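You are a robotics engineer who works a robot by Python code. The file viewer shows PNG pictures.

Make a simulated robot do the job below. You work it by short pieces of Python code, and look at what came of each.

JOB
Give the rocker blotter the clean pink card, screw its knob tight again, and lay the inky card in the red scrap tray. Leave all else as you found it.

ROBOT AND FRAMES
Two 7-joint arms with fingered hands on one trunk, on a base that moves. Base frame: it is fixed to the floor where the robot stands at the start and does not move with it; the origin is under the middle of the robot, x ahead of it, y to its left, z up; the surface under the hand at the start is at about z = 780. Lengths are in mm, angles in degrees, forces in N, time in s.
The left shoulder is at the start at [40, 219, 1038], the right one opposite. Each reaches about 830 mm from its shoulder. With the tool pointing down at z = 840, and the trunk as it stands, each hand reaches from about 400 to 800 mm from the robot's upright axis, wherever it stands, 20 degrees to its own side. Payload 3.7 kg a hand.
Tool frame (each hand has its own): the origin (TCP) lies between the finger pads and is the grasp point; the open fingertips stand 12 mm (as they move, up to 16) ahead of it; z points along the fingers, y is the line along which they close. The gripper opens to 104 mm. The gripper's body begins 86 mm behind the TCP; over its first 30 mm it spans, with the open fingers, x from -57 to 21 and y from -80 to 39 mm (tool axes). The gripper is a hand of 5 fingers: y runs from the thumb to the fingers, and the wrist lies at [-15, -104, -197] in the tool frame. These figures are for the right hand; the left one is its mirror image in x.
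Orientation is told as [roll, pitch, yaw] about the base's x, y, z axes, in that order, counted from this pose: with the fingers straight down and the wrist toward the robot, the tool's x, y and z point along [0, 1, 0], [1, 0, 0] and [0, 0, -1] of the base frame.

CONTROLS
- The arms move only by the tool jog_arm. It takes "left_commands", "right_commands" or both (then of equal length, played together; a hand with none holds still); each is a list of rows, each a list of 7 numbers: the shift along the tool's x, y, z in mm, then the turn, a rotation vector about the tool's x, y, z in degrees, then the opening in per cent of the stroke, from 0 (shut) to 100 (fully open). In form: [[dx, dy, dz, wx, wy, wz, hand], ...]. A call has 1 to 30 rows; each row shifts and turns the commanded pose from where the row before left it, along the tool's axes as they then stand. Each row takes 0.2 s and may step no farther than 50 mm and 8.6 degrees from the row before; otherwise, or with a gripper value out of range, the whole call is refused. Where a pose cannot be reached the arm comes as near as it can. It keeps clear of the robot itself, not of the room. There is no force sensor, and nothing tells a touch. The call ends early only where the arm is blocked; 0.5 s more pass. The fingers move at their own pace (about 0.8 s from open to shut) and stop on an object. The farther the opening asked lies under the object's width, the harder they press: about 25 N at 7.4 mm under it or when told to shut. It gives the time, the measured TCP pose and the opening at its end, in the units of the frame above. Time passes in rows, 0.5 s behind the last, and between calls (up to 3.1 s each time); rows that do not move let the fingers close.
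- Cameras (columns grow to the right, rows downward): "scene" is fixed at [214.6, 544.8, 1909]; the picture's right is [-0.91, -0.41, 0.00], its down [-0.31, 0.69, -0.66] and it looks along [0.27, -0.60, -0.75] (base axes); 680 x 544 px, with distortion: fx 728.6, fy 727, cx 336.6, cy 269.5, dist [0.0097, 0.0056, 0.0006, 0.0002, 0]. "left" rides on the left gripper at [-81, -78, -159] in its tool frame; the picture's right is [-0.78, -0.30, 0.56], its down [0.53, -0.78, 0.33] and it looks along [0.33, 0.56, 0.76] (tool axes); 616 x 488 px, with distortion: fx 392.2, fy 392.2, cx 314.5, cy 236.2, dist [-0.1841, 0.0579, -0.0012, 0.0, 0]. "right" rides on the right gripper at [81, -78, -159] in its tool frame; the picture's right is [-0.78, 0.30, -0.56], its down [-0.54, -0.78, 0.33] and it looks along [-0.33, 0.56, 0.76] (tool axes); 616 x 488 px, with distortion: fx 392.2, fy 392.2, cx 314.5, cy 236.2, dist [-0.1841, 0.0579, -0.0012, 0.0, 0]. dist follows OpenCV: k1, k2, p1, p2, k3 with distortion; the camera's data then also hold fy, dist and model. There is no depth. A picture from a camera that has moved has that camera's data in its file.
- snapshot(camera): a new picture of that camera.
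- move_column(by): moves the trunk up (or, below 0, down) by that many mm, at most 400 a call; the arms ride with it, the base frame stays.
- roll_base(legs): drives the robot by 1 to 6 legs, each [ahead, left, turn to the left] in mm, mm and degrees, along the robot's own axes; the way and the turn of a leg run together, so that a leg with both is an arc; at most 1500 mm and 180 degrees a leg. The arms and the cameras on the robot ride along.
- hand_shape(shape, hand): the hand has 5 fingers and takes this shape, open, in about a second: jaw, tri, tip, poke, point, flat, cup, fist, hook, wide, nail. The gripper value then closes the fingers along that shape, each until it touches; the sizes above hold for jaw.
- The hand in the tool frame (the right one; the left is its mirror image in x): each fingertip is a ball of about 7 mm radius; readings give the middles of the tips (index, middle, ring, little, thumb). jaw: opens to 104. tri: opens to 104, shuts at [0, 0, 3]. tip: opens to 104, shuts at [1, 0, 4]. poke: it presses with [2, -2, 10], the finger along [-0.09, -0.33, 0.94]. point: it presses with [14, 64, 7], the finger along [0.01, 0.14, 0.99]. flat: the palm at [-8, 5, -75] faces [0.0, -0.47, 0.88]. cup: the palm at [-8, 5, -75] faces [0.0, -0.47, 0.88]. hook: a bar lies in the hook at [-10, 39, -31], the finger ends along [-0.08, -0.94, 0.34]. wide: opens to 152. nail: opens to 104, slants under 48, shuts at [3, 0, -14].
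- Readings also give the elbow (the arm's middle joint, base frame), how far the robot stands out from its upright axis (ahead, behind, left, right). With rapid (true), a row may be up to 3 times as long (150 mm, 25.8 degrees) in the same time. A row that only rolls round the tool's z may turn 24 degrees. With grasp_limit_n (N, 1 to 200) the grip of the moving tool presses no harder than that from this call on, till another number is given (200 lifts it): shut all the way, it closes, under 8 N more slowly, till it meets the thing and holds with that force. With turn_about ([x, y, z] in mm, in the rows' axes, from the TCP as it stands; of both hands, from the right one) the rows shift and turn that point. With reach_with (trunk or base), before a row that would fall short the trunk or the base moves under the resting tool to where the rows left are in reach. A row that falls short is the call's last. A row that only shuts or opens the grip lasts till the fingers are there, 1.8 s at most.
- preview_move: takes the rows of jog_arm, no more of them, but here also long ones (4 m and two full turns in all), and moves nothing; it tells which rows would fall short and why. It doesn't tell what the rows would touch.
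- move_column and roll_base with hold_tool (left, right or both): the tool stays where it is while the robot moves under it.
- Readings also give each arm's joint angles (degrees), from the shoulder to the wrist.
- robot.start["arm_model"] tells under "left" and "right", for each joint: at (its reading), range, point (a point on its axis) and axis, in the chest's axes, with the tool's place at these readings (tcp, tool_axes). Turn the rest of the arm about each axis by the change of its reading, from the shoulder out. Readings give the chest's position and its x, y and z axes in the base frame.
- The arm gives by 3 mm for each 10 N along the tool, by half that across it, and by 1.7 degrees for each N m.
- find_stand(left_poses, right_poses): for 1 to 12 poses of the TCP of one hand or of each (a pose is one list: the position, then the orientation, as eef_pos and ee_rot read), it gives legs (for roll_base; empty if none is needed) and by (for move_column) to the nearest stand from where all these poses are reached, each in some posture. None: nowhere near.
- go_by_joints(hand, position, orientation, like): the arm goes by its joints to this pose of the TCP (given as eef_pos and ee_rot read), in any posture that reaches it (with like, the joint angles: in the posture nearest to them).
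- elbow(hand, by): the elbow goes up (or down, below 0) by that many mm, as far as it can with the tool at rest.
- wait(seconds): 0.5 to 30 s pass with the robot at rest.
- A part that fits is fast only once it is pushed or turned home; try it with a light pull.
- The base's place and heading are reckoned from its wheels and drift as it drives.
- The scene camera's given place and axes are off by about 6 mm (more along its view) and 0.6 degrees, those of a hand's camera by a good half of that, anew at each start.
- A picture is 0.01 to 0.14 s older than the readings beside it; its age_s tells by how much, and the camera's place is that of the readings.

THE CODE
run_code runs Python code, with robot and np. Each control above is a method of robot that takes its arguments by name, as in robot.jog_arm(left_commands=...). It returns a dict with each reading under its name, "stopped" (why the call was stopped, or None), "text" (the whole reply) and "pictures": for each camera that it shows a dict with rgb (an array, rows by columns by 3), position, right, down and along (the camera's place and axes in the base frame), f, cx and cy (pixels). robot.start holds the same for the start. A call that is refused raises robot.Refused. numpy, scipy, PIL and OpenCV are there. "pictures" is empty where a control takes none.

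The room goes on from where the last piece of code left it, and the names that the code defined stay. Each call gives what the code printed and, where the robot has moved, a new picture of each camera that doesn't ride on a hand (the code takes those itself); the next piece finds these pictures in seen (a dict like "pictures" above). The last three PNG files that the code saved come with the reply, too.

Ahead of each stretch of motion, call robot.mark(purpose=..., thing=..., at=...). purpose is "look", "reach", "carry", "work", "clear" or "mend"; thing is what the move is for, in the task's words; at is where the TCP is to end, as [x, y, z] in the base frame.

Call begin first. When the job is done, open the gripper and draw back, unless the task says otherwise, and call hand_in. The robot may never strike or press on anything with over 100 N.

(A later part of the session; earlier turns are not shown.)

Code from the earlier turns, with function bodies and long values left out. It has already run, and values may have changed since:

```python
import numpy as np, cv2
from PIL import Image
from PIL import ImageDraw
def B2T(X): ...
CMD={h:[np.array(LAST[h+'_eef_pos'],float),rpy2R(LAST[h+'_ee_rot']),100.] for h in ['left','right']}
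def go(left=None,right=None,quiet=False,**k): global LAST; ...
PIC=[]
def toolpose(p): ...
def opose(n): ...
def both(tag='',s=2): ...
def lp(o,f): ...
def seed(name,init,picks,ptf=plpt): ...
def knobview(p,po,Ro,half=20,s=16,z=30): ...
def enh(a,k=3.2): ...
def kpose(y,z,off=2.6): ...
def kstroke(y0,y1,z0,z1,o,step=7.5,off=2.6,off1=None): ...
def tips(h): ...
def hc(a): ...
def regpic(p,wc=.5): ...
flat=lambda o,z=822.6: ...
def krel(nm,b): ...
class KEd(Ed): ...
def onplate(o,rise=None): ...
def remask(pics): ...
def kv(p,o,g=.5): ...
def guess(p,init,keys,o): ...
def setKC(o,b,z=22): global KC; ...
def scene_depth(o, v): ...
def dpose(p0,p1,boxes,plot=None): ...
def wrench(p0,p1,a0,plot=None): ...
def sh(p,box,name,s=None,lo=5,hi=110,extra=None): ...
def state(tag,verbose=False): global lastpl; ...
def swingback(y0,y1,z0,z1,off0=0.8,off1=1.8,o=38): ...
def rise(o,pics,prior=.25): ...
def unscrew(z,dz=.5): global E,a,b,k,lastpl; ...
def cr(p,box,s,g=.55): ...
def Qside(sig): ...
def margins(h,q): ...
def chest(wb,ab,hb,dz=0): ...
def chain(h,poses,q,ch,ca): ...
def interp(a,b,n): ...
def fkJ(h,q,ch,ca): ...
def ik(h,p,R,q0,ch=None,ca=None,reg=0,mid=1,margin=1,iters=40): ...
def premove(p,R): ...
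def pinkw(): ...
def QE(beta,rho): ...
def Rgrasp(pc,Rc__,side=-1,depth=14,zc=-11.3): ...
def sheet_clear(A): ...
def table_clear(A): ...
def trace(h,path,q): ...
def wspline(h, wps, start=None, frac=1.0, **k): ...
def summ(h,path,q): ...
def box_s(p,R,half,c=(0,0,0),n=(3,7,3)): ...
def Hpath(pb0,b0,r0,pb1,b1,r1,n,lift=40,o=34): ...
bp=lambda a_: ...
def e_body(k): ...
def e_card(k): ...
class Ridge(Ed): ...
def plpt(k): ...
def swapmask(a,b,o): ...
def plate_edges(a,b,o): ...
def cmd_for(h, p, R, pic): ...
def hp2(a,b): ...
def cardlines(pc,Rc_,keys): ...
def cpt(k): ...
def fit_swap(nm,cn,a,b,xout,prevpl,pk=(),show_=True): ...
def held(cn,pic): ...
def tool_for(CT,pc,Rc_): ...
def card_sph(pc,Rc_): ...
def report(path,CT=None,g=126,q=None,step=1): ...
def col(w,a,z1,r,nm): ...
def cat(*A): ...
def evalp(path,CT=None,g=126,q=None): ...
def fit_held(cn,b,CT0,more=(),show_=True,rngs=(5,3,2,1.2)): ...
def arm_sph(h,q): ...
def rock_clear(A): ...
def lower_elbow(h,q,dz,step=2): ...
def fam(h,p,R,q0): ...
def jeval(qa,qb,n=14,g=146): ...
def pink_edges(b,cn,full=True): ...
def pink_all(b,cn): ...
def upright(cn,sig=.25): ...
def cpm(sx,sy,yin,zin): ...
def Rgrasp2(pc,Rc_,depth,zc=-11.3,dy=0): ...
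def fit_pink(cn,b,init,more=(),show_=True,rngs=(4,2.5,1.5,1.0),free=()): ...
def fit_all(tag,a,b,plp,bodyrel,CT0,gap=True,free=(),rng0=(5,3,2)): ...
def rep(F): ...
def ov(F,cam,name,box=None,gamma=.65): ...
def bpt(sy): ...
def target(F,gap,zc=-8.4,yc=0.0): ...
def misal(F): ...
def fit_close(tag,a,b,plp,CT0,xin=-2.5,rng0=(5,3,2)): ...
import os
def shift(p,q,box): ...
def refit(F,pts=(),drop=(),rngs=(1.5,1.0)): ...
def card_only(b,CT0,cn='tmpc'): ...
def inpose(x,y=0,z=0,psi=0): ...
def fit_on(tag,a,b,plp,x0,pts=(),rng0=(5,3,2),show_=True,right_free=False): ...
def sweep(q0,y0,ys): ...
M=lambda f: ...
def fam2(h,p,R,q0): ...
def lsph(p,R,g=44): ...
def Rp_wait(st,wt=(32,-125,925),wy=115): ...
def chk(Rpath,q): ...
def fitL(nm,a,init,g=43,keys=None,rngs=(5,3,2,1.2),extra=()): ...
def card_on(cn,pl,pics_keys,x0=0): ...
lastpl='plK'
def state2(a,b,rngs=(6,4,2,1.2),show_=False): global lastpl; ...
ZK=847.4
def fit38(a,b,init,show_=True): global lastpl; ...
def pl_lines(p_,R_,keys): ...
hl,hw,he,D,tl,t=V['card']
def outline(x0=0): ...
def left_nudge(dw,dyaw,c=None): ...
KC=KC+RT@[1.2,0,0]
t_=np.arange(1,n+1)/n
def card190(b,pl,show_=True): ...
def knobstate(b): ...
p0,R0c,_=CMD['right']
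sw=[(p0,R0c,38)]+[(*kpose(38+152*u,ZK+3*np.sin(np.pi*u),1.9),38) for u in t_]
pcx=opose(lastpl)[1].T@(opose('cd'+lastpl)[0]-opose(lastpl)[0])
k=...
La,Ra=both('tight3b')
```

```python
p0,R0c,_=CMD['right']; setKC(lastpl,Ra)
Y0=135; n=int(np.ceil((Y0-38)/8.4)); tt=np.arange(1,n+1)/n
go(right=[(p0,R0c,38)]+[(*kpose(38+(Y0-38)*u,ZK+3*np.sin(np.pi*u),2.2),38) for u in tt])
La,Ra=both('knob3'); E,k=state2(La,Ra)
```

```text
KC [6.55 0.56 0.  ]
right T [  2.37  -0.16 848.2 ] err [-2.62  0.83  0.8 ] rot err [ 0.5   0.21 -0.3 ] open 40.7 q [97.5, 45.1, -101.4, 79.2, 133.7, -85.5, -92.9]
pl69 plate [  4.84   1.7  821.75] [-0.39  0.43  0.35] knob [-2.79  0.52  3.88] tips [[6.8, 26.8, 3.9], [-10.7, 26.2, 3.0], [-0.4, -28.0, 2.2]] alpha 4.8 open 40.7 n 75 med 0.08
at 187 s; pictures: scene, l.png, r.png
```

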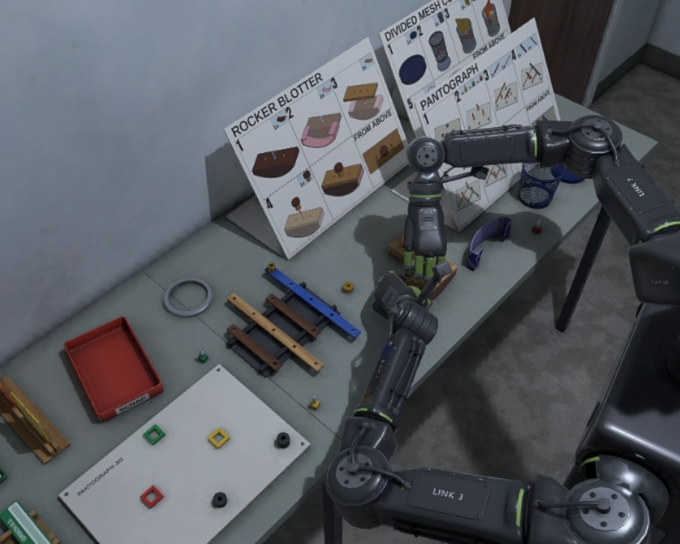

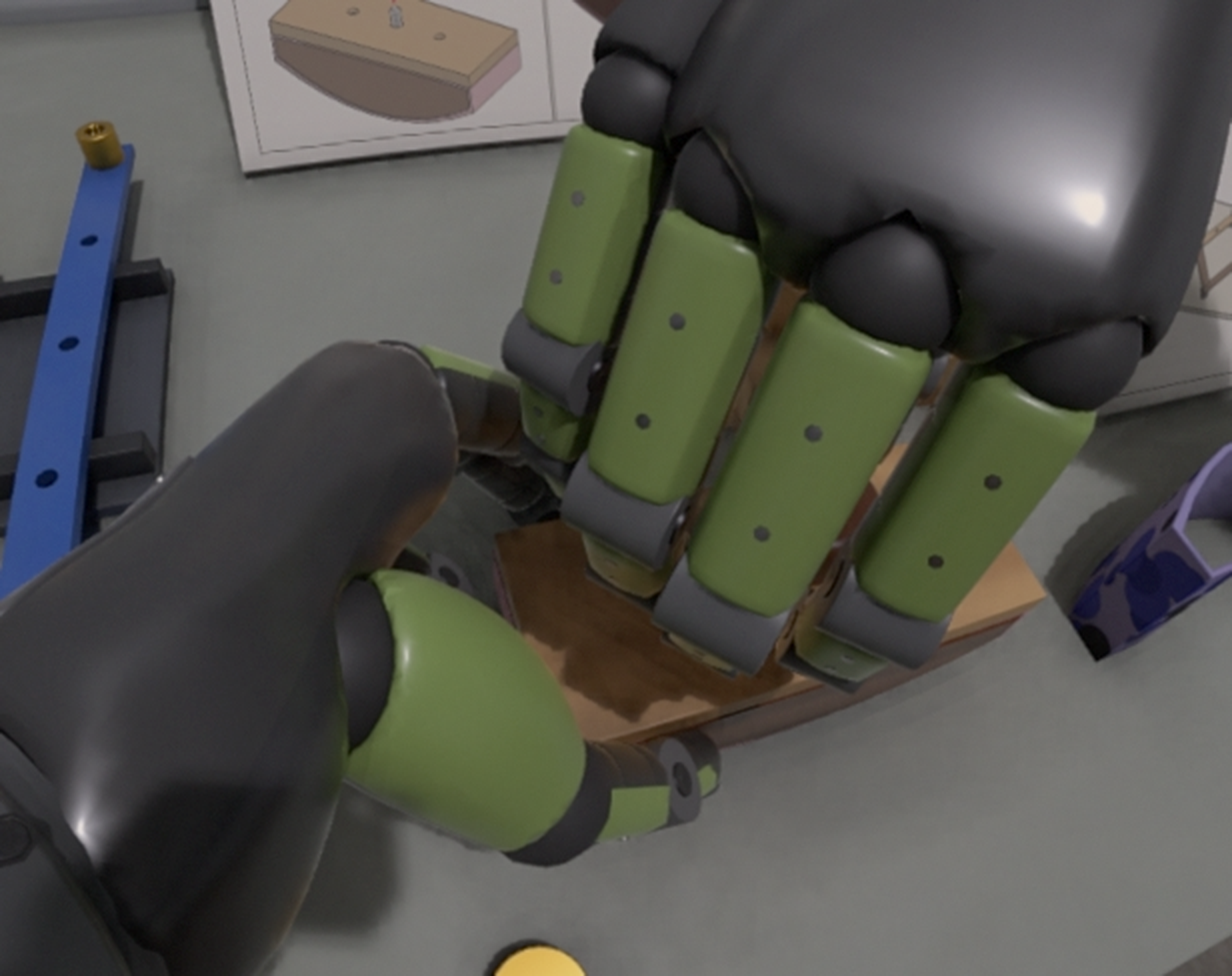

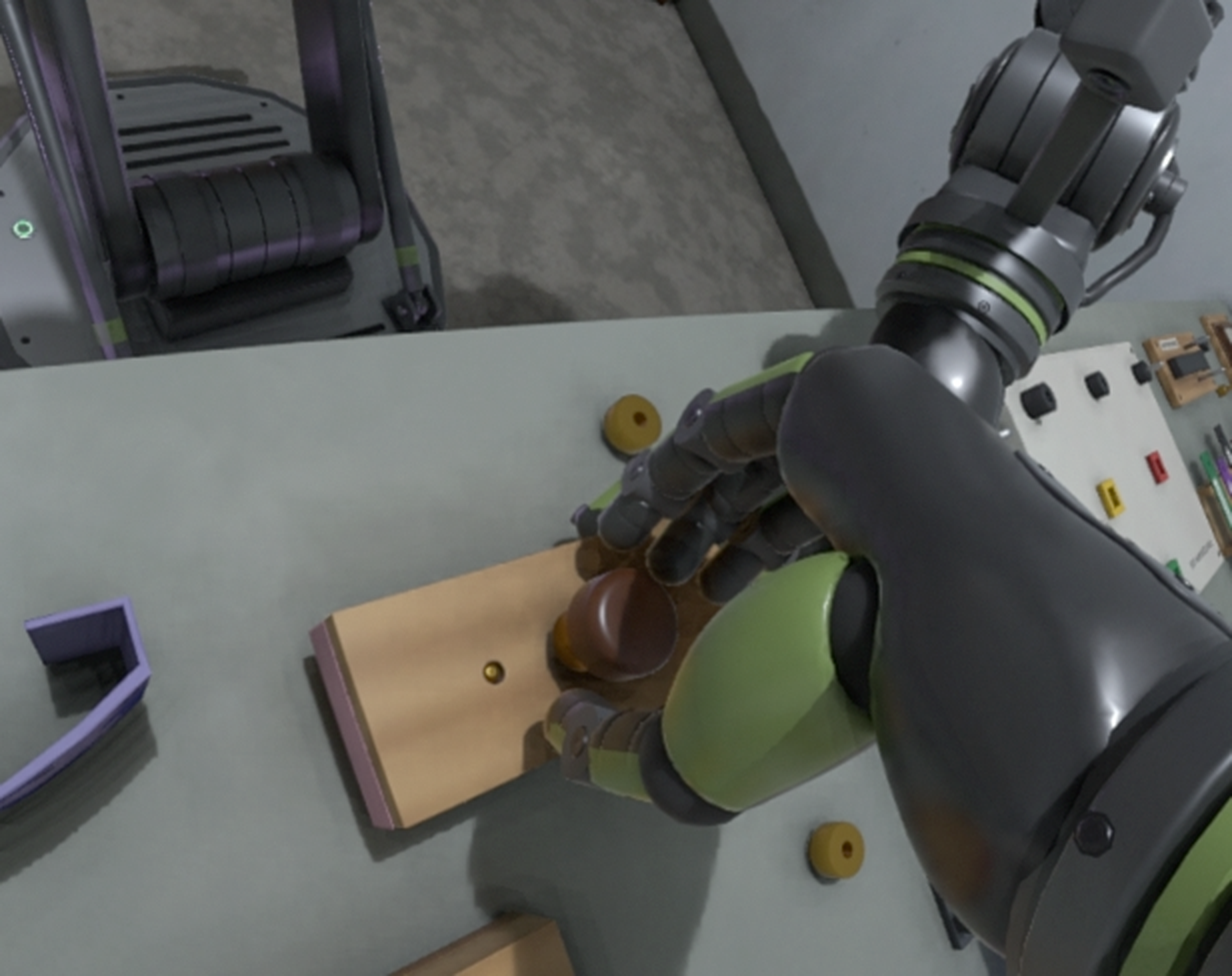

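```python
def recentre(b,y,off):
    # shift KC so that the knob's axis sits at tool x=-off, y=0
    global KC
    p_,R_=opose(lastpl); tp,tR=toolpose(b); kc=p_+R_[:,2]*22
    KC=(kc-(tp-b['cmd']['right'][0]))*[1,1,0]; print('KC',B2T(KC))
recentre(Ra,Y0,2.2); ZK=847.0
go(right=[(*kpose(Y0,ZK,2.2),0)],grasp_limit_n=7,quiet=True)
La,Ra=both('t4a'); E,k=state2(La,Ra); ycur=Y0
for y1 in (119,103):
    go(right=kstroke(ycur,y1,ZK,ZK,0,8.2,2.2),quiet=True); ycur=y1
    La,Ra=both('t4_%d'%y1); E,k=state2(La,Ra); print('   left',tips('left')[[0,1,4]].tolist())
    T_=tips('right')
    if np.degrees(np.arctan2(T_[4][0]-k[0],k[1]-T_[4][1]))<-1: break
```

```text
KC [6.6  1.37 0.  ]
pl70 plate [  5.14   1.66 822.2 ] [ 0.19 -0.08 -0.25] knob [-2.44 -0.44  3.02] tips [[6.4, 16.4, 4.3], [-10.7, 16.7, 4.1], [0.5, -19.2, 3.3]] alpha 8.9 open 21.0 n 94 med 0.08
pl71 plate [  5.72   1.71 822.27] [-0.45 -0.24 -0.94] knob [-3.64 -0.28  3.  ] tips [[6.4, 16.4, 4.3], [-10.7, 16.7, 4.1], [-1.1, -18.9, 3.2]] alpha 7.8 open 19.9 n 97 med 0.07
   left [[-9.2, 31.0, 4.0], [8.6, 32.4, 3.1], [0.2, -32.5, 3.2]]
pl72 plate [  5.67   0.88 824.99] [-0.92 -0.54  0.03] knob [-3.26 -0.99 -0.34] tips [[5.4, 13.7, 3.6], [-11.2, 17.5, 3.5], [1.8, -17.7, 3.3]] alpha 16.8 open 20.0 n 102 med 0.07
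   left [[-9.1, 32.4, 4.5], [8.6, 32.4, 3.1], [-0.7, -31.7, 3.2]]
at 191 s; pictures: scene, l.png, r.png
```

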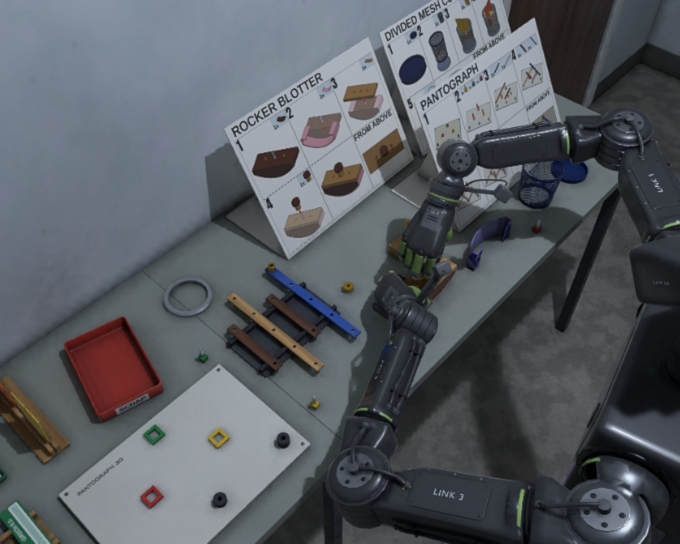

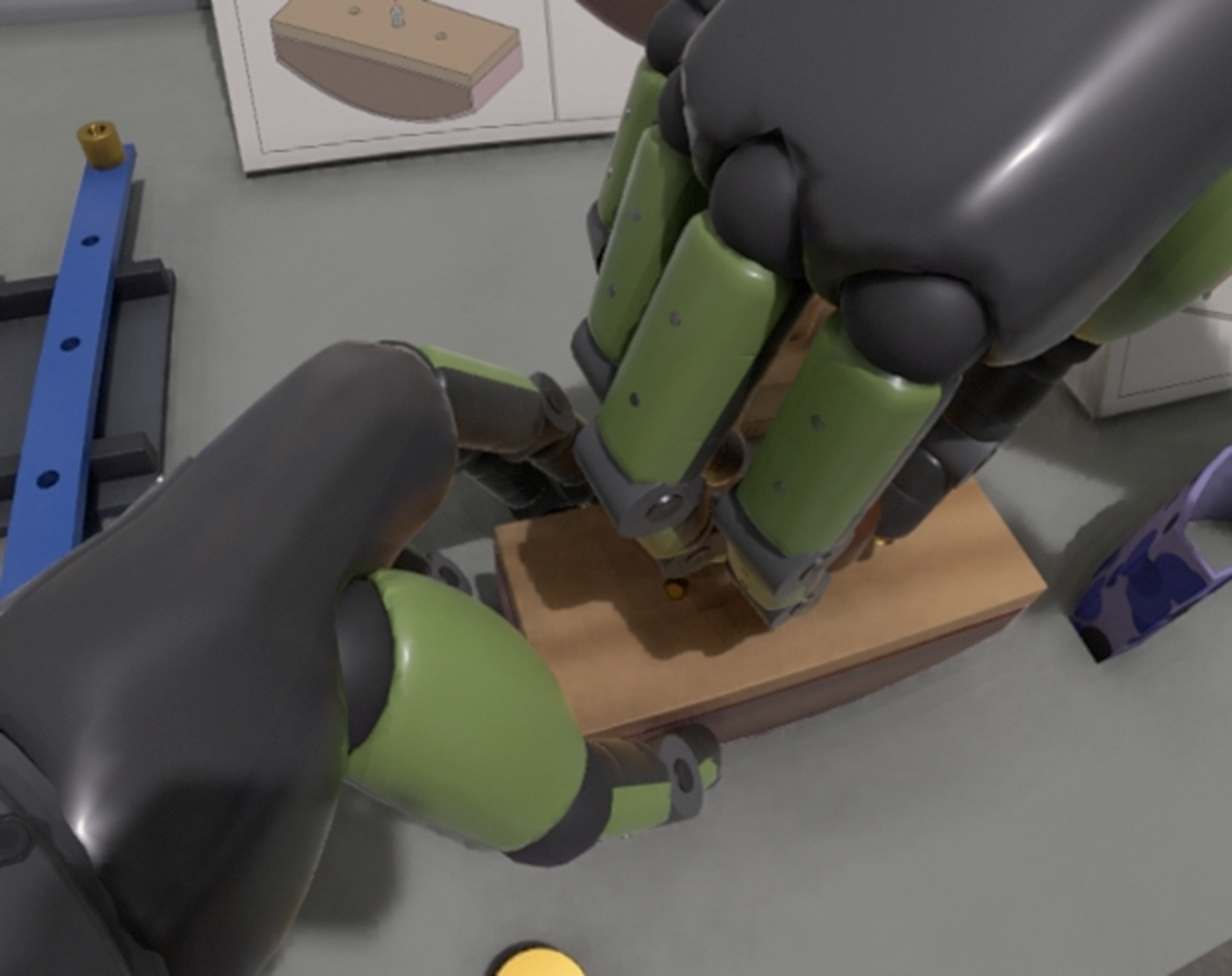

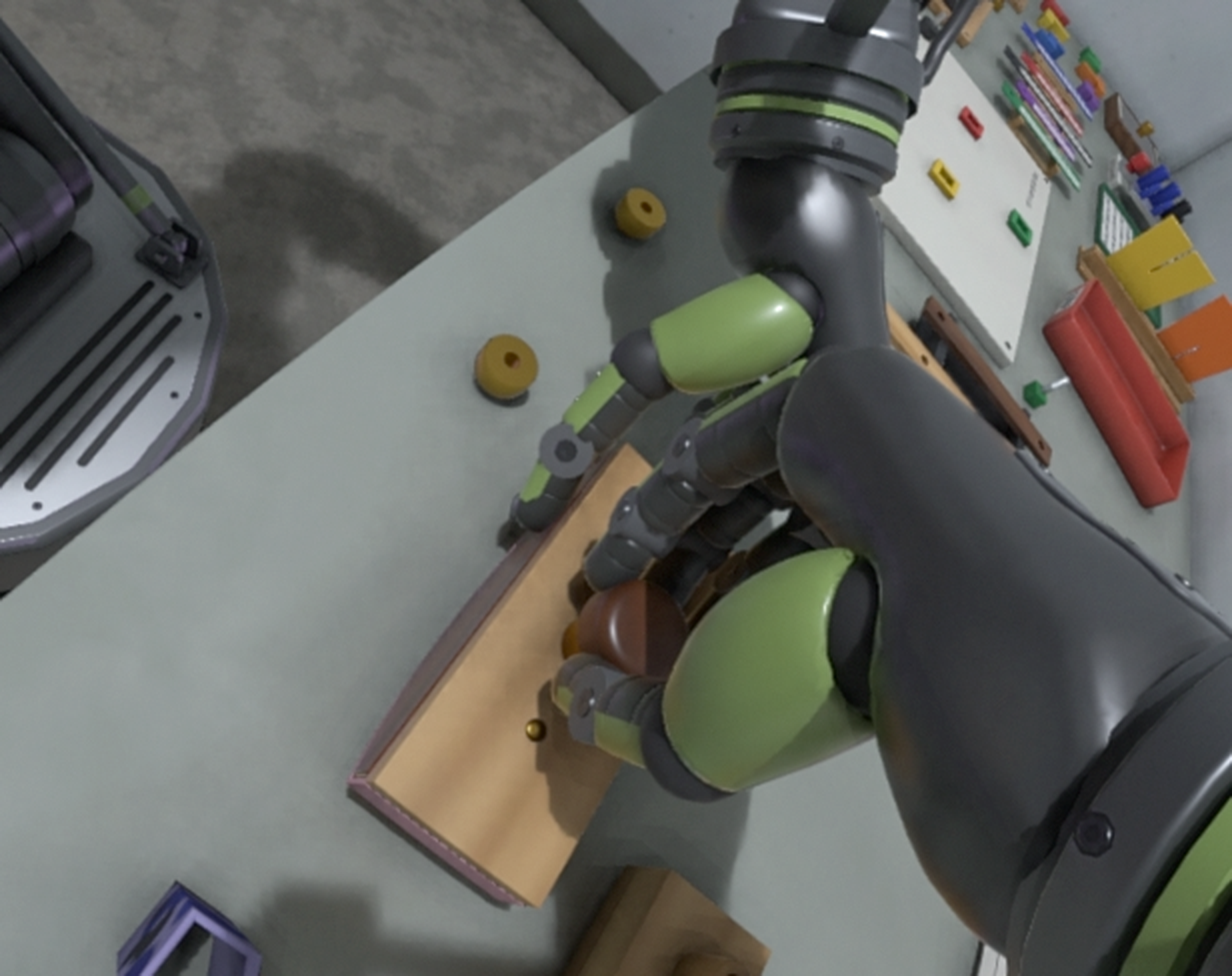

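```python
def find(tag,cam): return [p for p in PIC if p['tag']==tag and p['cam']==cam][-1]
ims=[]
for tg in ('knob3','t4a','t4_119','t4_103'):
    p=find(tg,'right'); a_=p['rgb'][265:365,262:362].astype(float); a_=(255*np.clip((a_-5)/110,0,1)**.7).astype(np.uint8)
    ims.append(np.array(Image.fromarray(a_).resize((500,500),Image.BICUBIC)))
Image.fromarray(np.vstack([np.hstack(ims[:2]),np.hstack(ims[2:])])).save('a.png')
ims=[]
for tg in ('lowopen','tight1','tight2','tight3b','t4_119','t4_103'):
    p=find(tg,'left'); a_=p['rgb'][290:350,400:530].astype(float); a_=(255*np.clip((a_-5)/150,0,1)**.7).astype(np.uint8)
    ims.append(np.array(Image.fromarray(a_).resize((650,300),Image.BICUBIC)))
Image.fromarray(np.vstack([np.hstack(ims[i:i+2]) for i in (0,2,4)])).save('b.png')
print(tips('right'))
```

```text
Traceback (most recent call last):
  File "code139", line 5, in <module>
    p=find(tg,'right'); a_=p['rgb'][265:365,262:362].astype(float); a_=(255*np.clip((a_-5)/110,0,1)**.7).astype(np.uint8)
  File "code139", line 2, in find
    def find(tag,cam): return [p for p in PIC if p['tag']==tag and p['cam']==cam][-1]
                                                 ~^^^^^^^
KeyError: 'tag'
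at 191 s; pictures: none, as the robot has not moved
```

```python
def find(tag,cam): return [p for p in PIC if p.get('tag')==tag and p['cam']==cam][-1]
ims=[]
for tg in ('knob3','t4a','t4_119','t4_103'):
    p=find(tg,'right'); a_=p['rgb'][265:365,262:362].astype(float); a_=(255*np.clip((a_-5)/110,0,1)**.7).astype(np.uint8)
    ims.append(np.array(Image.fromarray(a_).resize((500,500),Image.BICUBIC)))
Image.fromarray(np.vstack([np.hstack(ims[:2]),np.hstack(ims[2:])])).save('a.png')
ims=[]
for tg in ('lowopen','tight1','tight2','tight3b','t4_119','t4_103'):
    p=find(tg,'left'); a_=p['rgb'][290:350,400:530].astype(float); a_=(255*np.clip((a_-5)/150,0,1)**.7).astype(np.uint8)
    ims.append(np.array(Image.fromarray(a_).resize((650,300),Image.BICUBIC)))
Image.fromarray(np.vstack([np.hstack(ims[i:i+2]) for i in (0,2,4)])).save('b.png')
print(tips('right'))
```

```text
[[  5.4  13.7   3.6]
 [-11.2  17.5   3.5]
 [-26.7  11.9  -0.7]
 [-43.1  11.9 -12.1]
 [  1.8 -17.7   3.3]]
at 191 s; pictures: a.png, b.png
```

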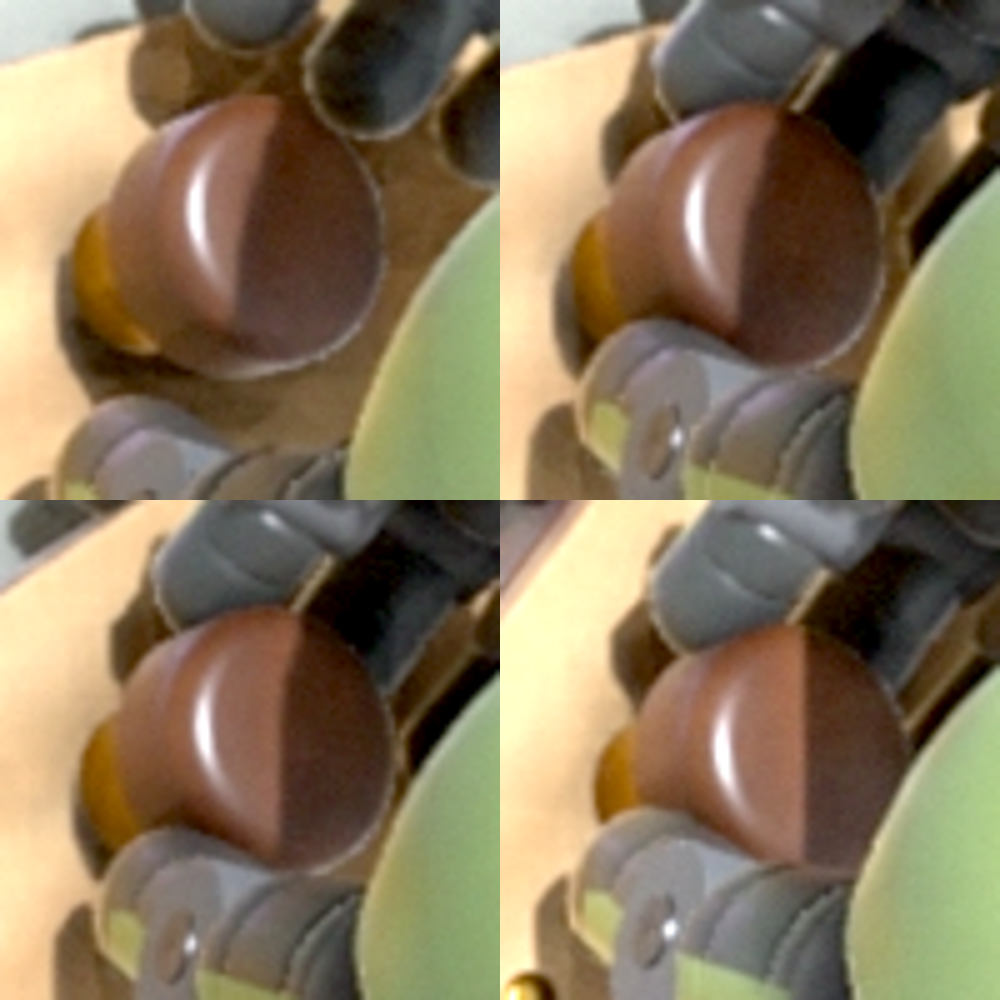

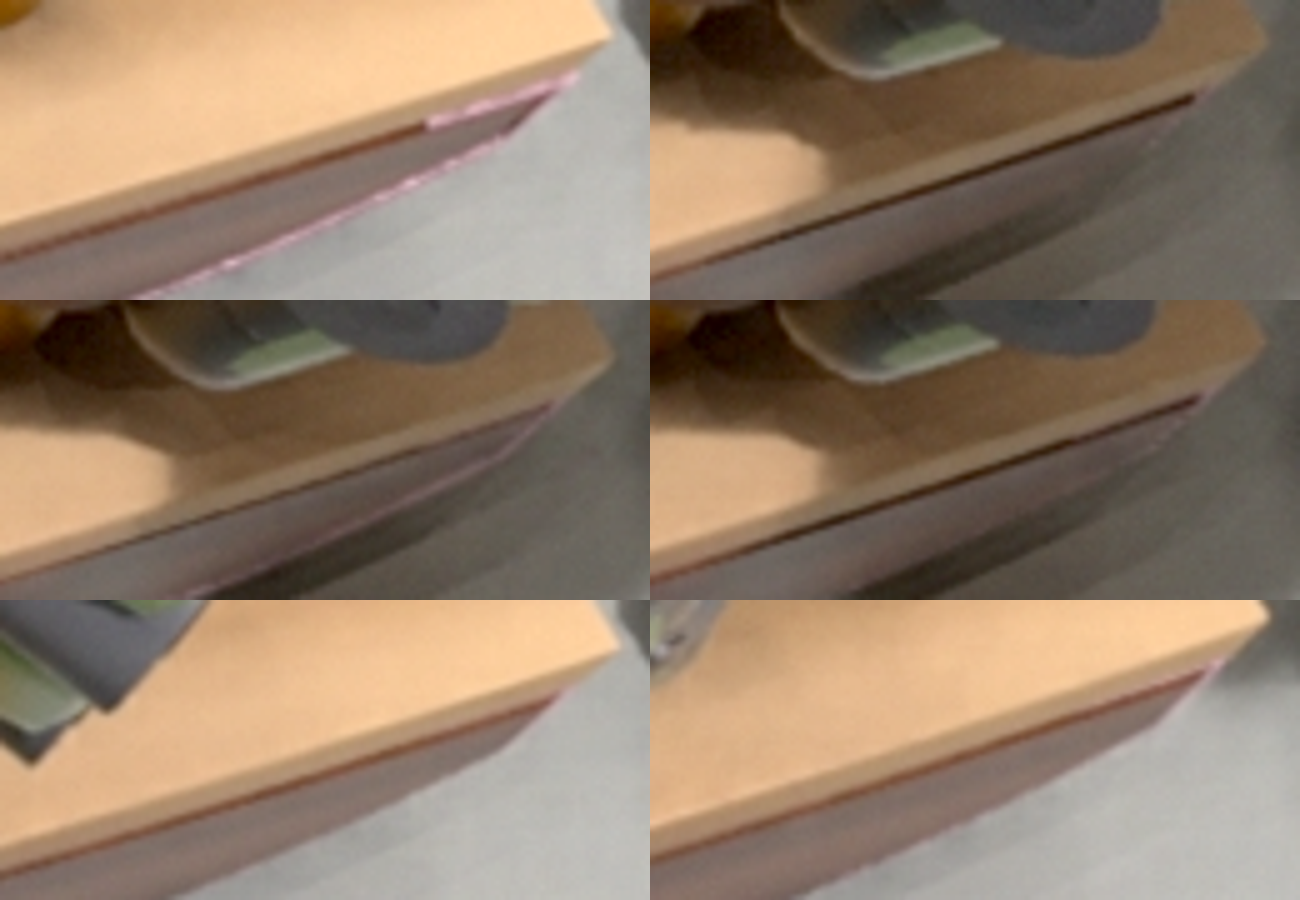

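```python
p0,R0c,_=CMD['right']; ZK=847.6
robot.mark(purpose='mend',thing='knob',at=kpose(119,ZK,1.2)[0].tolist())
go(right=[(p0,R0c,38)]+kstroke(103,119,847.5,ZK,38,8.2,1.2),quiet=True)
La,Ra=both('t5open'); E,k=state2(La,Ra); print('   left',tips('left')[[0,1,4]].tolist())
```

```text
pl73 plate [  5.8    1.15 821.85] [-0.14 -0.35 -0.46] knob [-2.02 -0.15  4.38] tips [[5.4, 27.0, 3.9], [-10.7, 27.1, 4.0], [-0.5, -27.6, 3.6]] alpha 3.2 open 39.3 n 88 med 0.07
   left [[-9.2, 31.1, 3.9], [8.4, 32.0, 3.3], [0.7, -32.3, 3.4]]
at 193 s; pictures: scene, l.png, r.png
```

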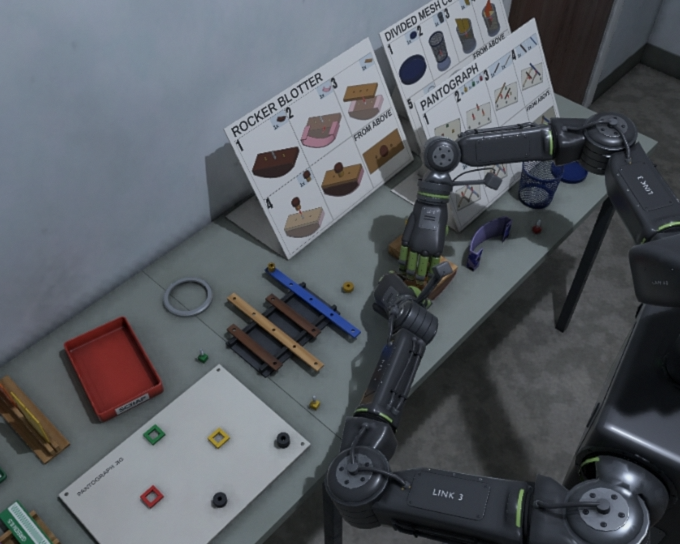

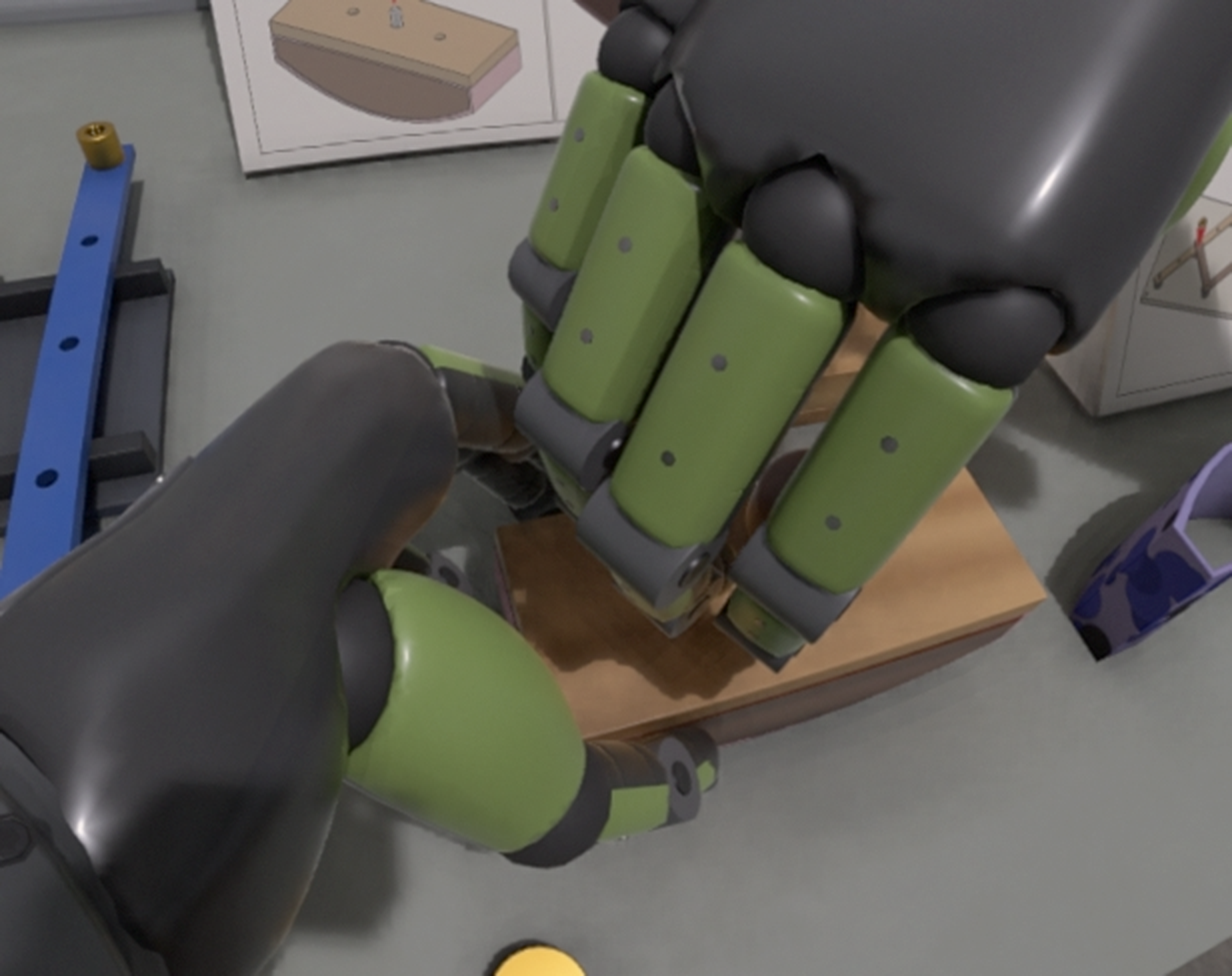

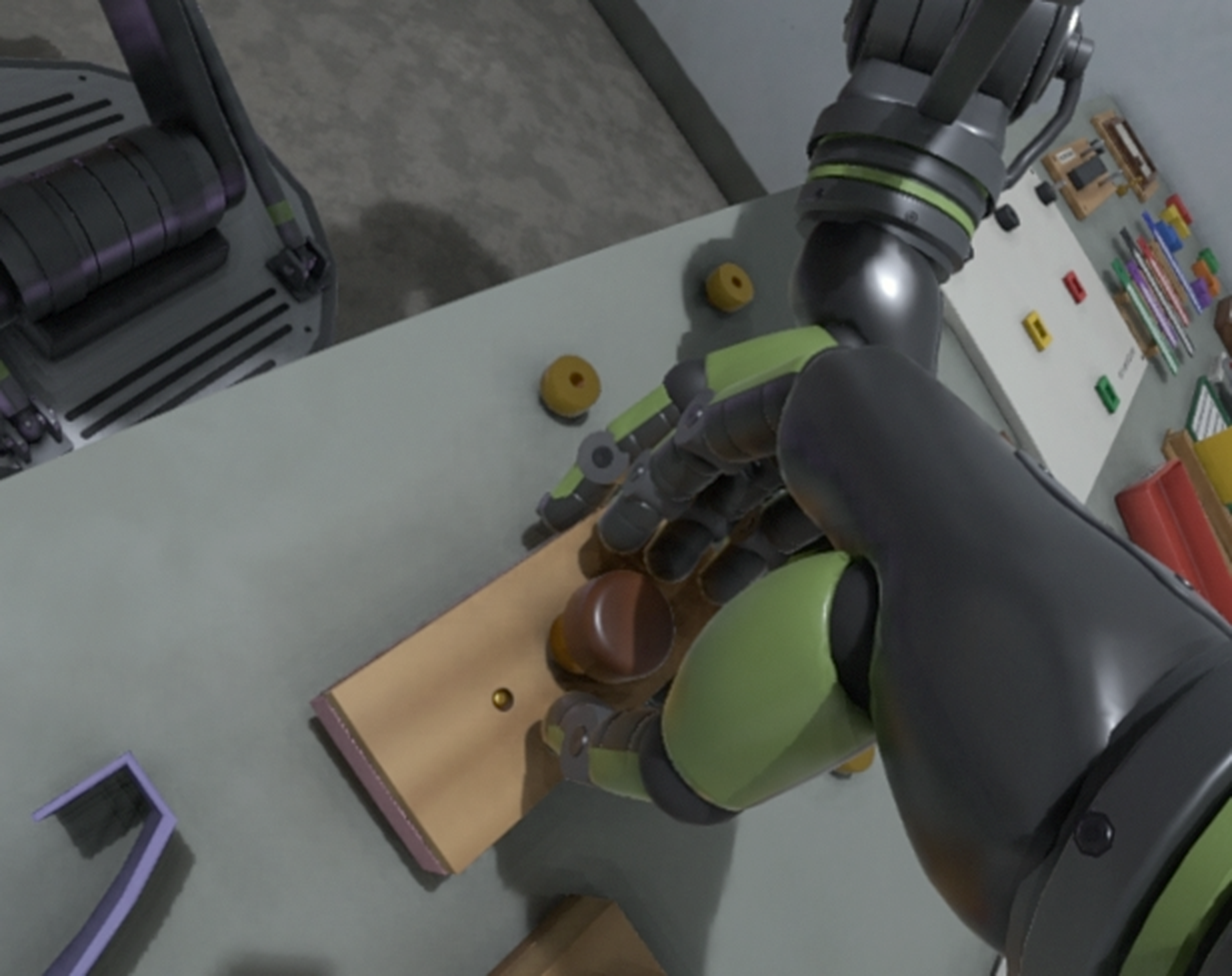

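```python
p_,R_=opose(lastpl); c_=p_+R_@[0,0,-7.85]
exl=[np.array([c_+R_@v for v in([-hw,-hl,0],[-hw,-hl,-he],[hw,-hl,-he],[hw,-hl,0])]),np.array([p_+R_@v for v in([-26.8,-63.7,-7.8],[-26.8,-63.7,0],[26.8,-63.7,0],[26.8,-63.7,-7.8])])]
sh(Ra,(145,335,245,445),'a.png',hi=170,extra=exl)
b3=find('knob3','right'); p_,R_=opose('pl69'); c_=p_+R_@[0,0,-7.85]
exl=[np.array([c_+R_@v for v in([-hw,-hl,0],[-hw,-hl,-he],[hw,-hl,-he],[hw,-hl,0])]),np.array([p_+R_@v for v in([-26.8,-63.7,-7.8],[-26.8,-63.7,0],[26.8,-63.7,0],[26.8,-63.7,-7.8])])]
sh(b3,(140,298,240,422),'b.png',hi=170,extra=exl)
```

```text
at 193 s; pictures: a.png, b.png
```

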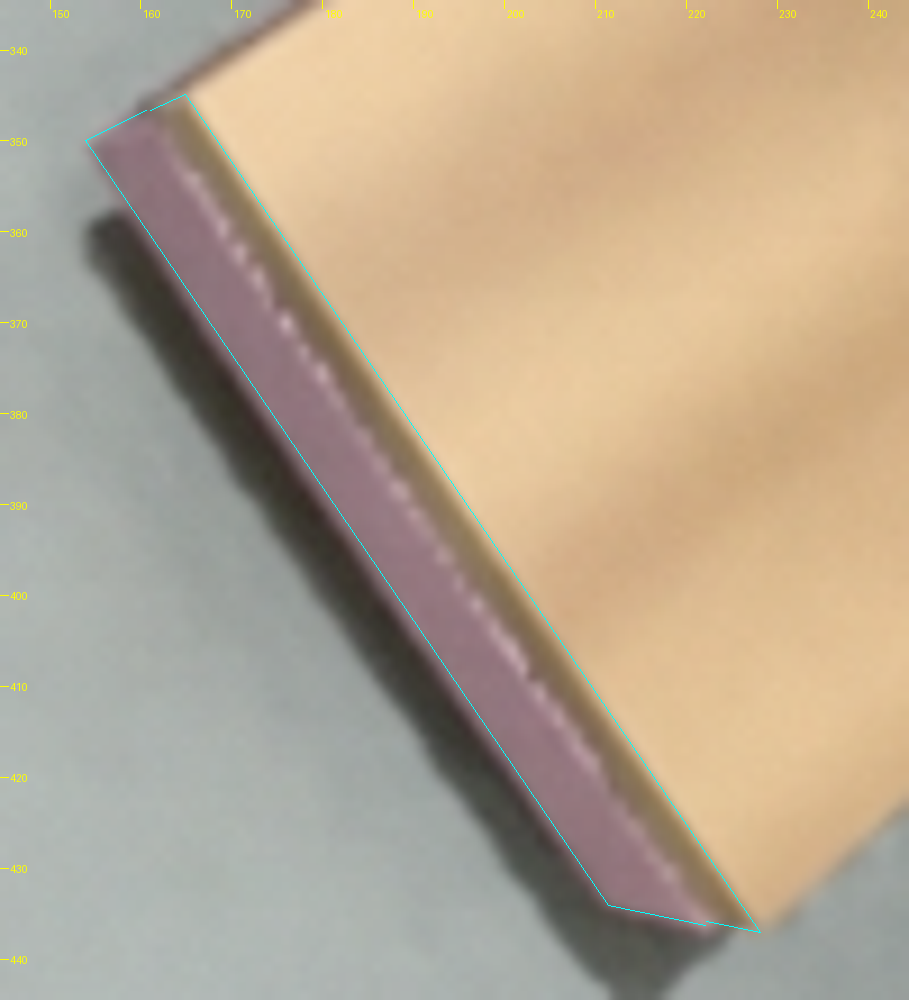

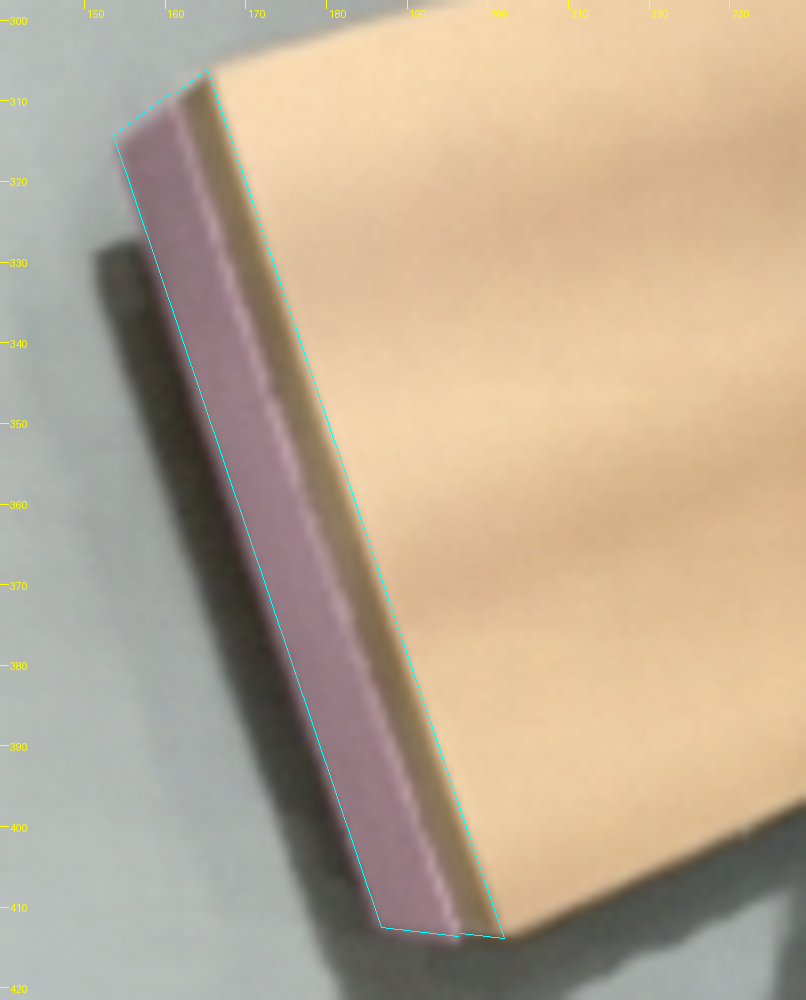

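```python
robot.mark(purpose='work',thing='knob',at=kpose(80,ZK,1.2)[0].tolist())
ZK=847.2
go(right=[(*kpose(119,ZK,1.2),0)],grasp_limit_n=7,quiet=True)
La,Ra=both('t5a'); E,k=state2(La,Ra); ycur=119
for y1 in (111,103,95):
    go(right=kstroke(ycur,y1,ZK,ZK,0,8.2,1.2),quiet=True); ycur=y1
    La,Ra=both('t5_%d'%y1); E,k=state2(La,Ra); print('   left',tips('left')[[0,1,4]].tolist())
    T_=tips('right'); al=np.degrees(np.arctan2(T_[4][0]-k[0],k[1]-T_[4][1]))
    if al<-2 or al>12: break
```

```text
pl74 plate [  5.73   0.97 822.09] [ 0.73 -0.62 -0.1 ] knob [-1.85  0.11  3.64] tips [[5.7, 16.0, 4.0], [-10.2, 17.0, 4.4], [0.0, -17.3, 2.9]] alpha 6.1 open 20.1 n 97 med 0.07
pl75 plate [  5.24   1.71 822.62] [-0.51 -0.72 -0.74] knob [-1.68  0.05  3.05] tips [[5.7, 16.0, 4.0], [-10.2, 17.0, 4.4], [-1.9, -19.7, 3.3]] alpha -0.6 open 20.3 n 107 med 0.13
   left [[-9.2, 31.1, 3.9], [8.7, 31.3, 4.6], [0.7, -32.3, 3.4]]
pl76 plate [  4.27   1.44 823.4 ] [-0.34 -1.9  -0.66] knob [-0.48 -0.03  1.98] tips [[7.3, 16.1, 3.8], [-10.2, 17.0, 4.4], [-0.1, -19.0, 4.1]] alpha 1.1 open 19.3 n 107 med 0.11
   left [[-9.2, 31.1, 3.9], [8.7, 31.3, 4.6], [0.7, -32.3, 3.4]]
pl77 plate [  4.02   1.21 823.71] [-0.68 -2.85 -0.81] knob [0.58 0.08 1.4 ] tips [[7.3, 16.1, 3.8], [-10.2, 17.0, 4.4], [-0.1, -19.0, 4.1]] alpha -2.1 open 19.3 n 99 med 0.09
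   left [[-9.2, 31.1, 3.9], [8.7, 31.3, 4.6], [0.7, -32.3, 3.4]]
at 196 s; pictures: scene, l.png, r.png
```

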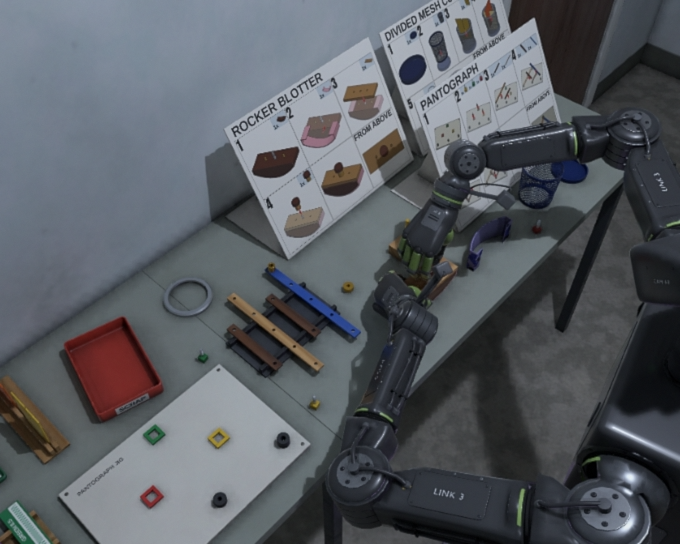

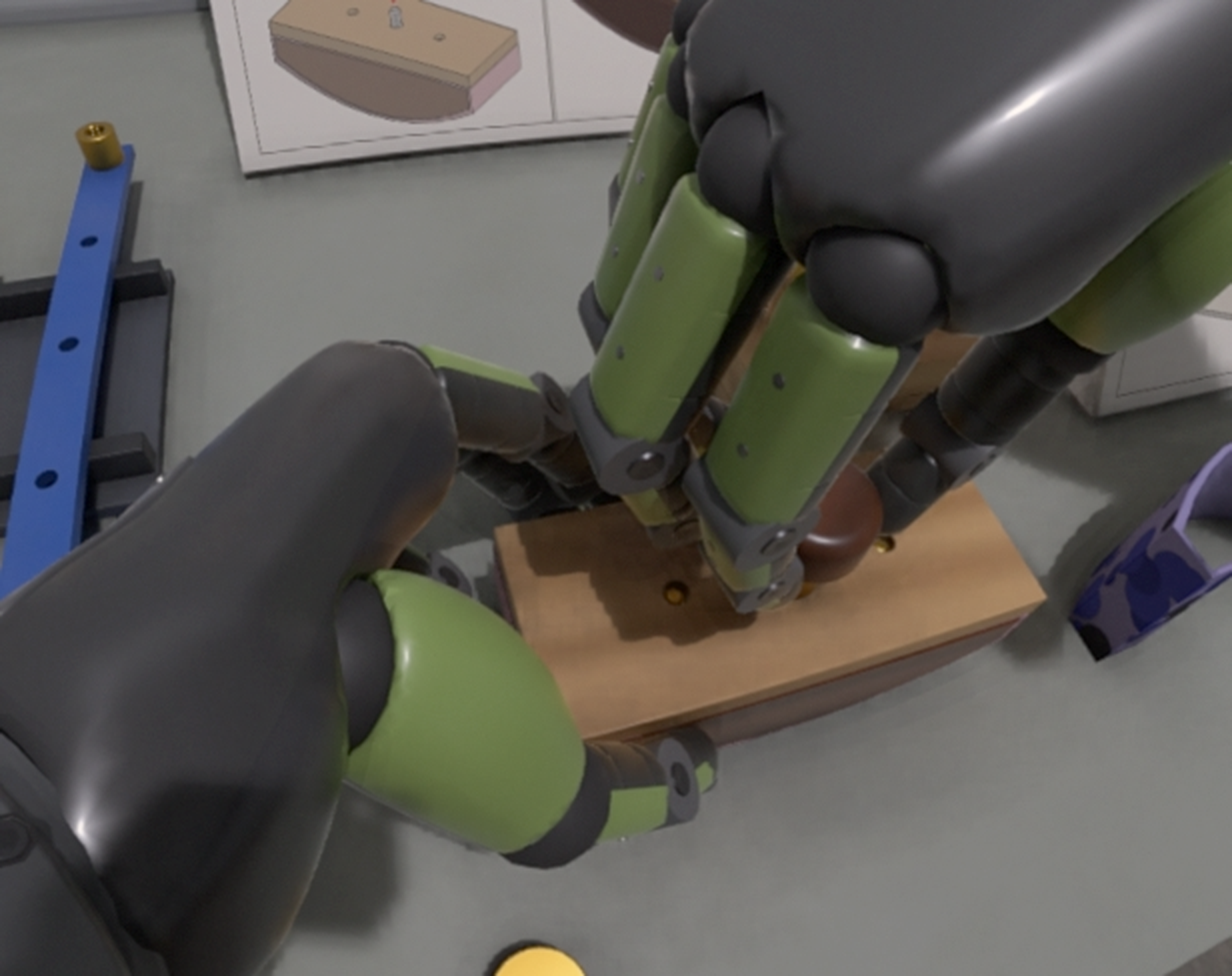

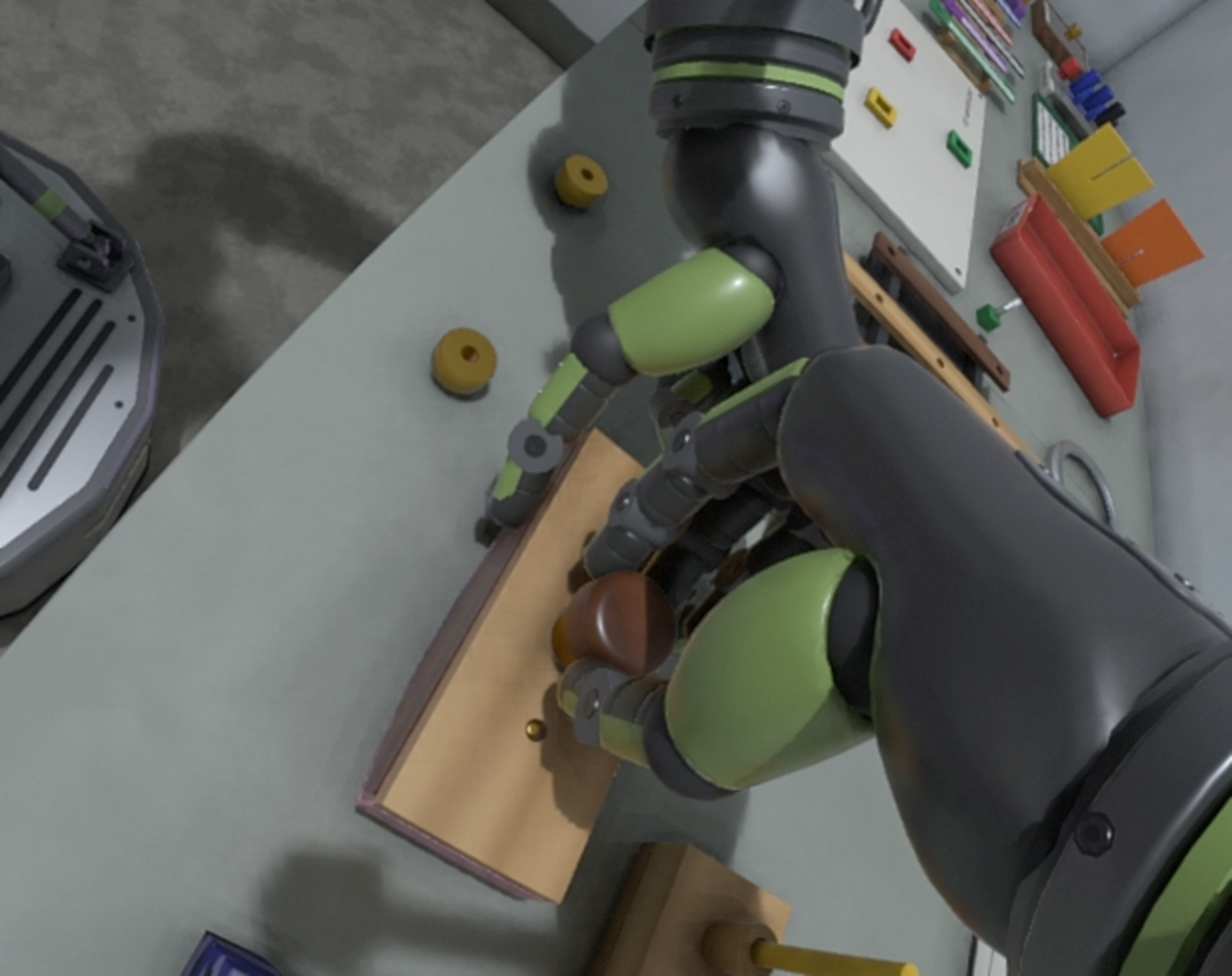

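```python
def mosaic(tags,name,box=(262,255,362,385),s=4,cols=3):
    x0,y0,x1,y1=box; ims=[]
    for tg in tags:
        p=find(tg,'right'); a_=p['rgb'][y0:y1,x0:x1].astype(float); a_=(255*np.clip((a_-5)/110,0,1)**.7).astype(np.uint8)
        im=Image.fromarray(a_).resize(((x1-x0)*s,(y1-y0)*s),Image.BICUBIC); d=ImageDraw.Draw(im); d.text((4,4),tg,fill=(255,0,0))
        for u in range(270,x1,20):
            for v in range(260,y1,20): X,Y=(u-x0+.5)*s,(v-y0+.5)*s; d.ellipse([X-1,Y-1,X+1,Y+1],fill=(0,255,255))
        ims.append(np.array(im))
    while len(ims)%cols: ims.append(ims[0]*0)
    Image.fromarray(np.vstack([np.hstack(ims[i:i+cols]) for i in range(0,len(ims),cols)])).save(name)
def edge_shift(p,q,box,m=8):
    x0,y0,x1,y1=box
    def G(z):
        z=np.log(z['rgb'].astype(np.float32)+10); return (z[...,1]-z[...,2])*3+z.mean(2)*.3
    A,B=G(p),G(q); r=cv2.matchTemplate(B[y0-m:y1+m,x0-m:x1+m],A[y0:y1,x0:x1],cv2.TM_CCOEFF_NORMED); j,i=np.unravel_index(r.argmax(),r.shape)
    f=lambda a,b,c:.5*(a-c)/(a-2*b+c)
    try: return np.array([i-m+f(*r[j,i-1:i+2]),j-m+f(*r[j-1:j+2,i])]).round(1)
    except Exception: return np.array([i-m,j-m])
ref=find('t5a','right')
for tg in ('tight1','tight2','tight3a','tight3b','t4a','t4_119','t4_103','t5a','t5_111','t5_103','t5_95'):
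    q=find(tg,'right'); print(tg,'thumb',edge_shift(ref,q,(280,338,322,378)),'green',edge_shift(ref,q,(328,290,380,390)))
mosaic(['t5a','t5_111','t5_103','t5_95','tight3a','t4a'],'a.png')
refL=find('t5open','left')
for tg in ('t5a','t5_111','t5_103','t5_95'): q=find(tg,'left'); print(tg,shift(refL,q,(490,280,530,320)),shift(refL,q,(238,252,268,285)),shift(refL,q,(385,335,440,372)))
```

```text
tight1 thumb [0.5 2.6] green [-0.5  0.1]
tight2 thumb [-0.3 -1.6] green [-0.8 -2.8]
tight3a thumb [0.9 1.6] green [ 0.5 -0.7]
tight3b thumb [ 1.5 -0.1] green [ 0.1 -2.4]
t4a thumb [-0.6  0.4] green [-0.4  1.4]
t4_119 thumb [2.3 2.6] green [0.7 1.6]
t4_103 thumb [-2.   1.2] green [0.  1.7]
t5a thumb [-0. -0.] green [-0. -0.]
t5_111 thumb [1.3 1.5] green [0.3 0.6]
t5_103 thumb [0.1 1.3] green [0.3 0.4]
t5_95 thumb [0.5 1.9] green [0.4 0.7]
t5a [-0.66 -0.22] [  3.31 -23.49] [-2.42  0.94]
t5_111 [-0.12  0.41] [14.31 15.6 ] [0.05 0.48]
t5_103 [-2.57  1.4 ] [13.32  9.87] [0.68 0.18]
t5_95 [0.17 1.18] [11.34 -0.75] [ 0.99 -0.01]
at 196 s; pictures: a.png
```

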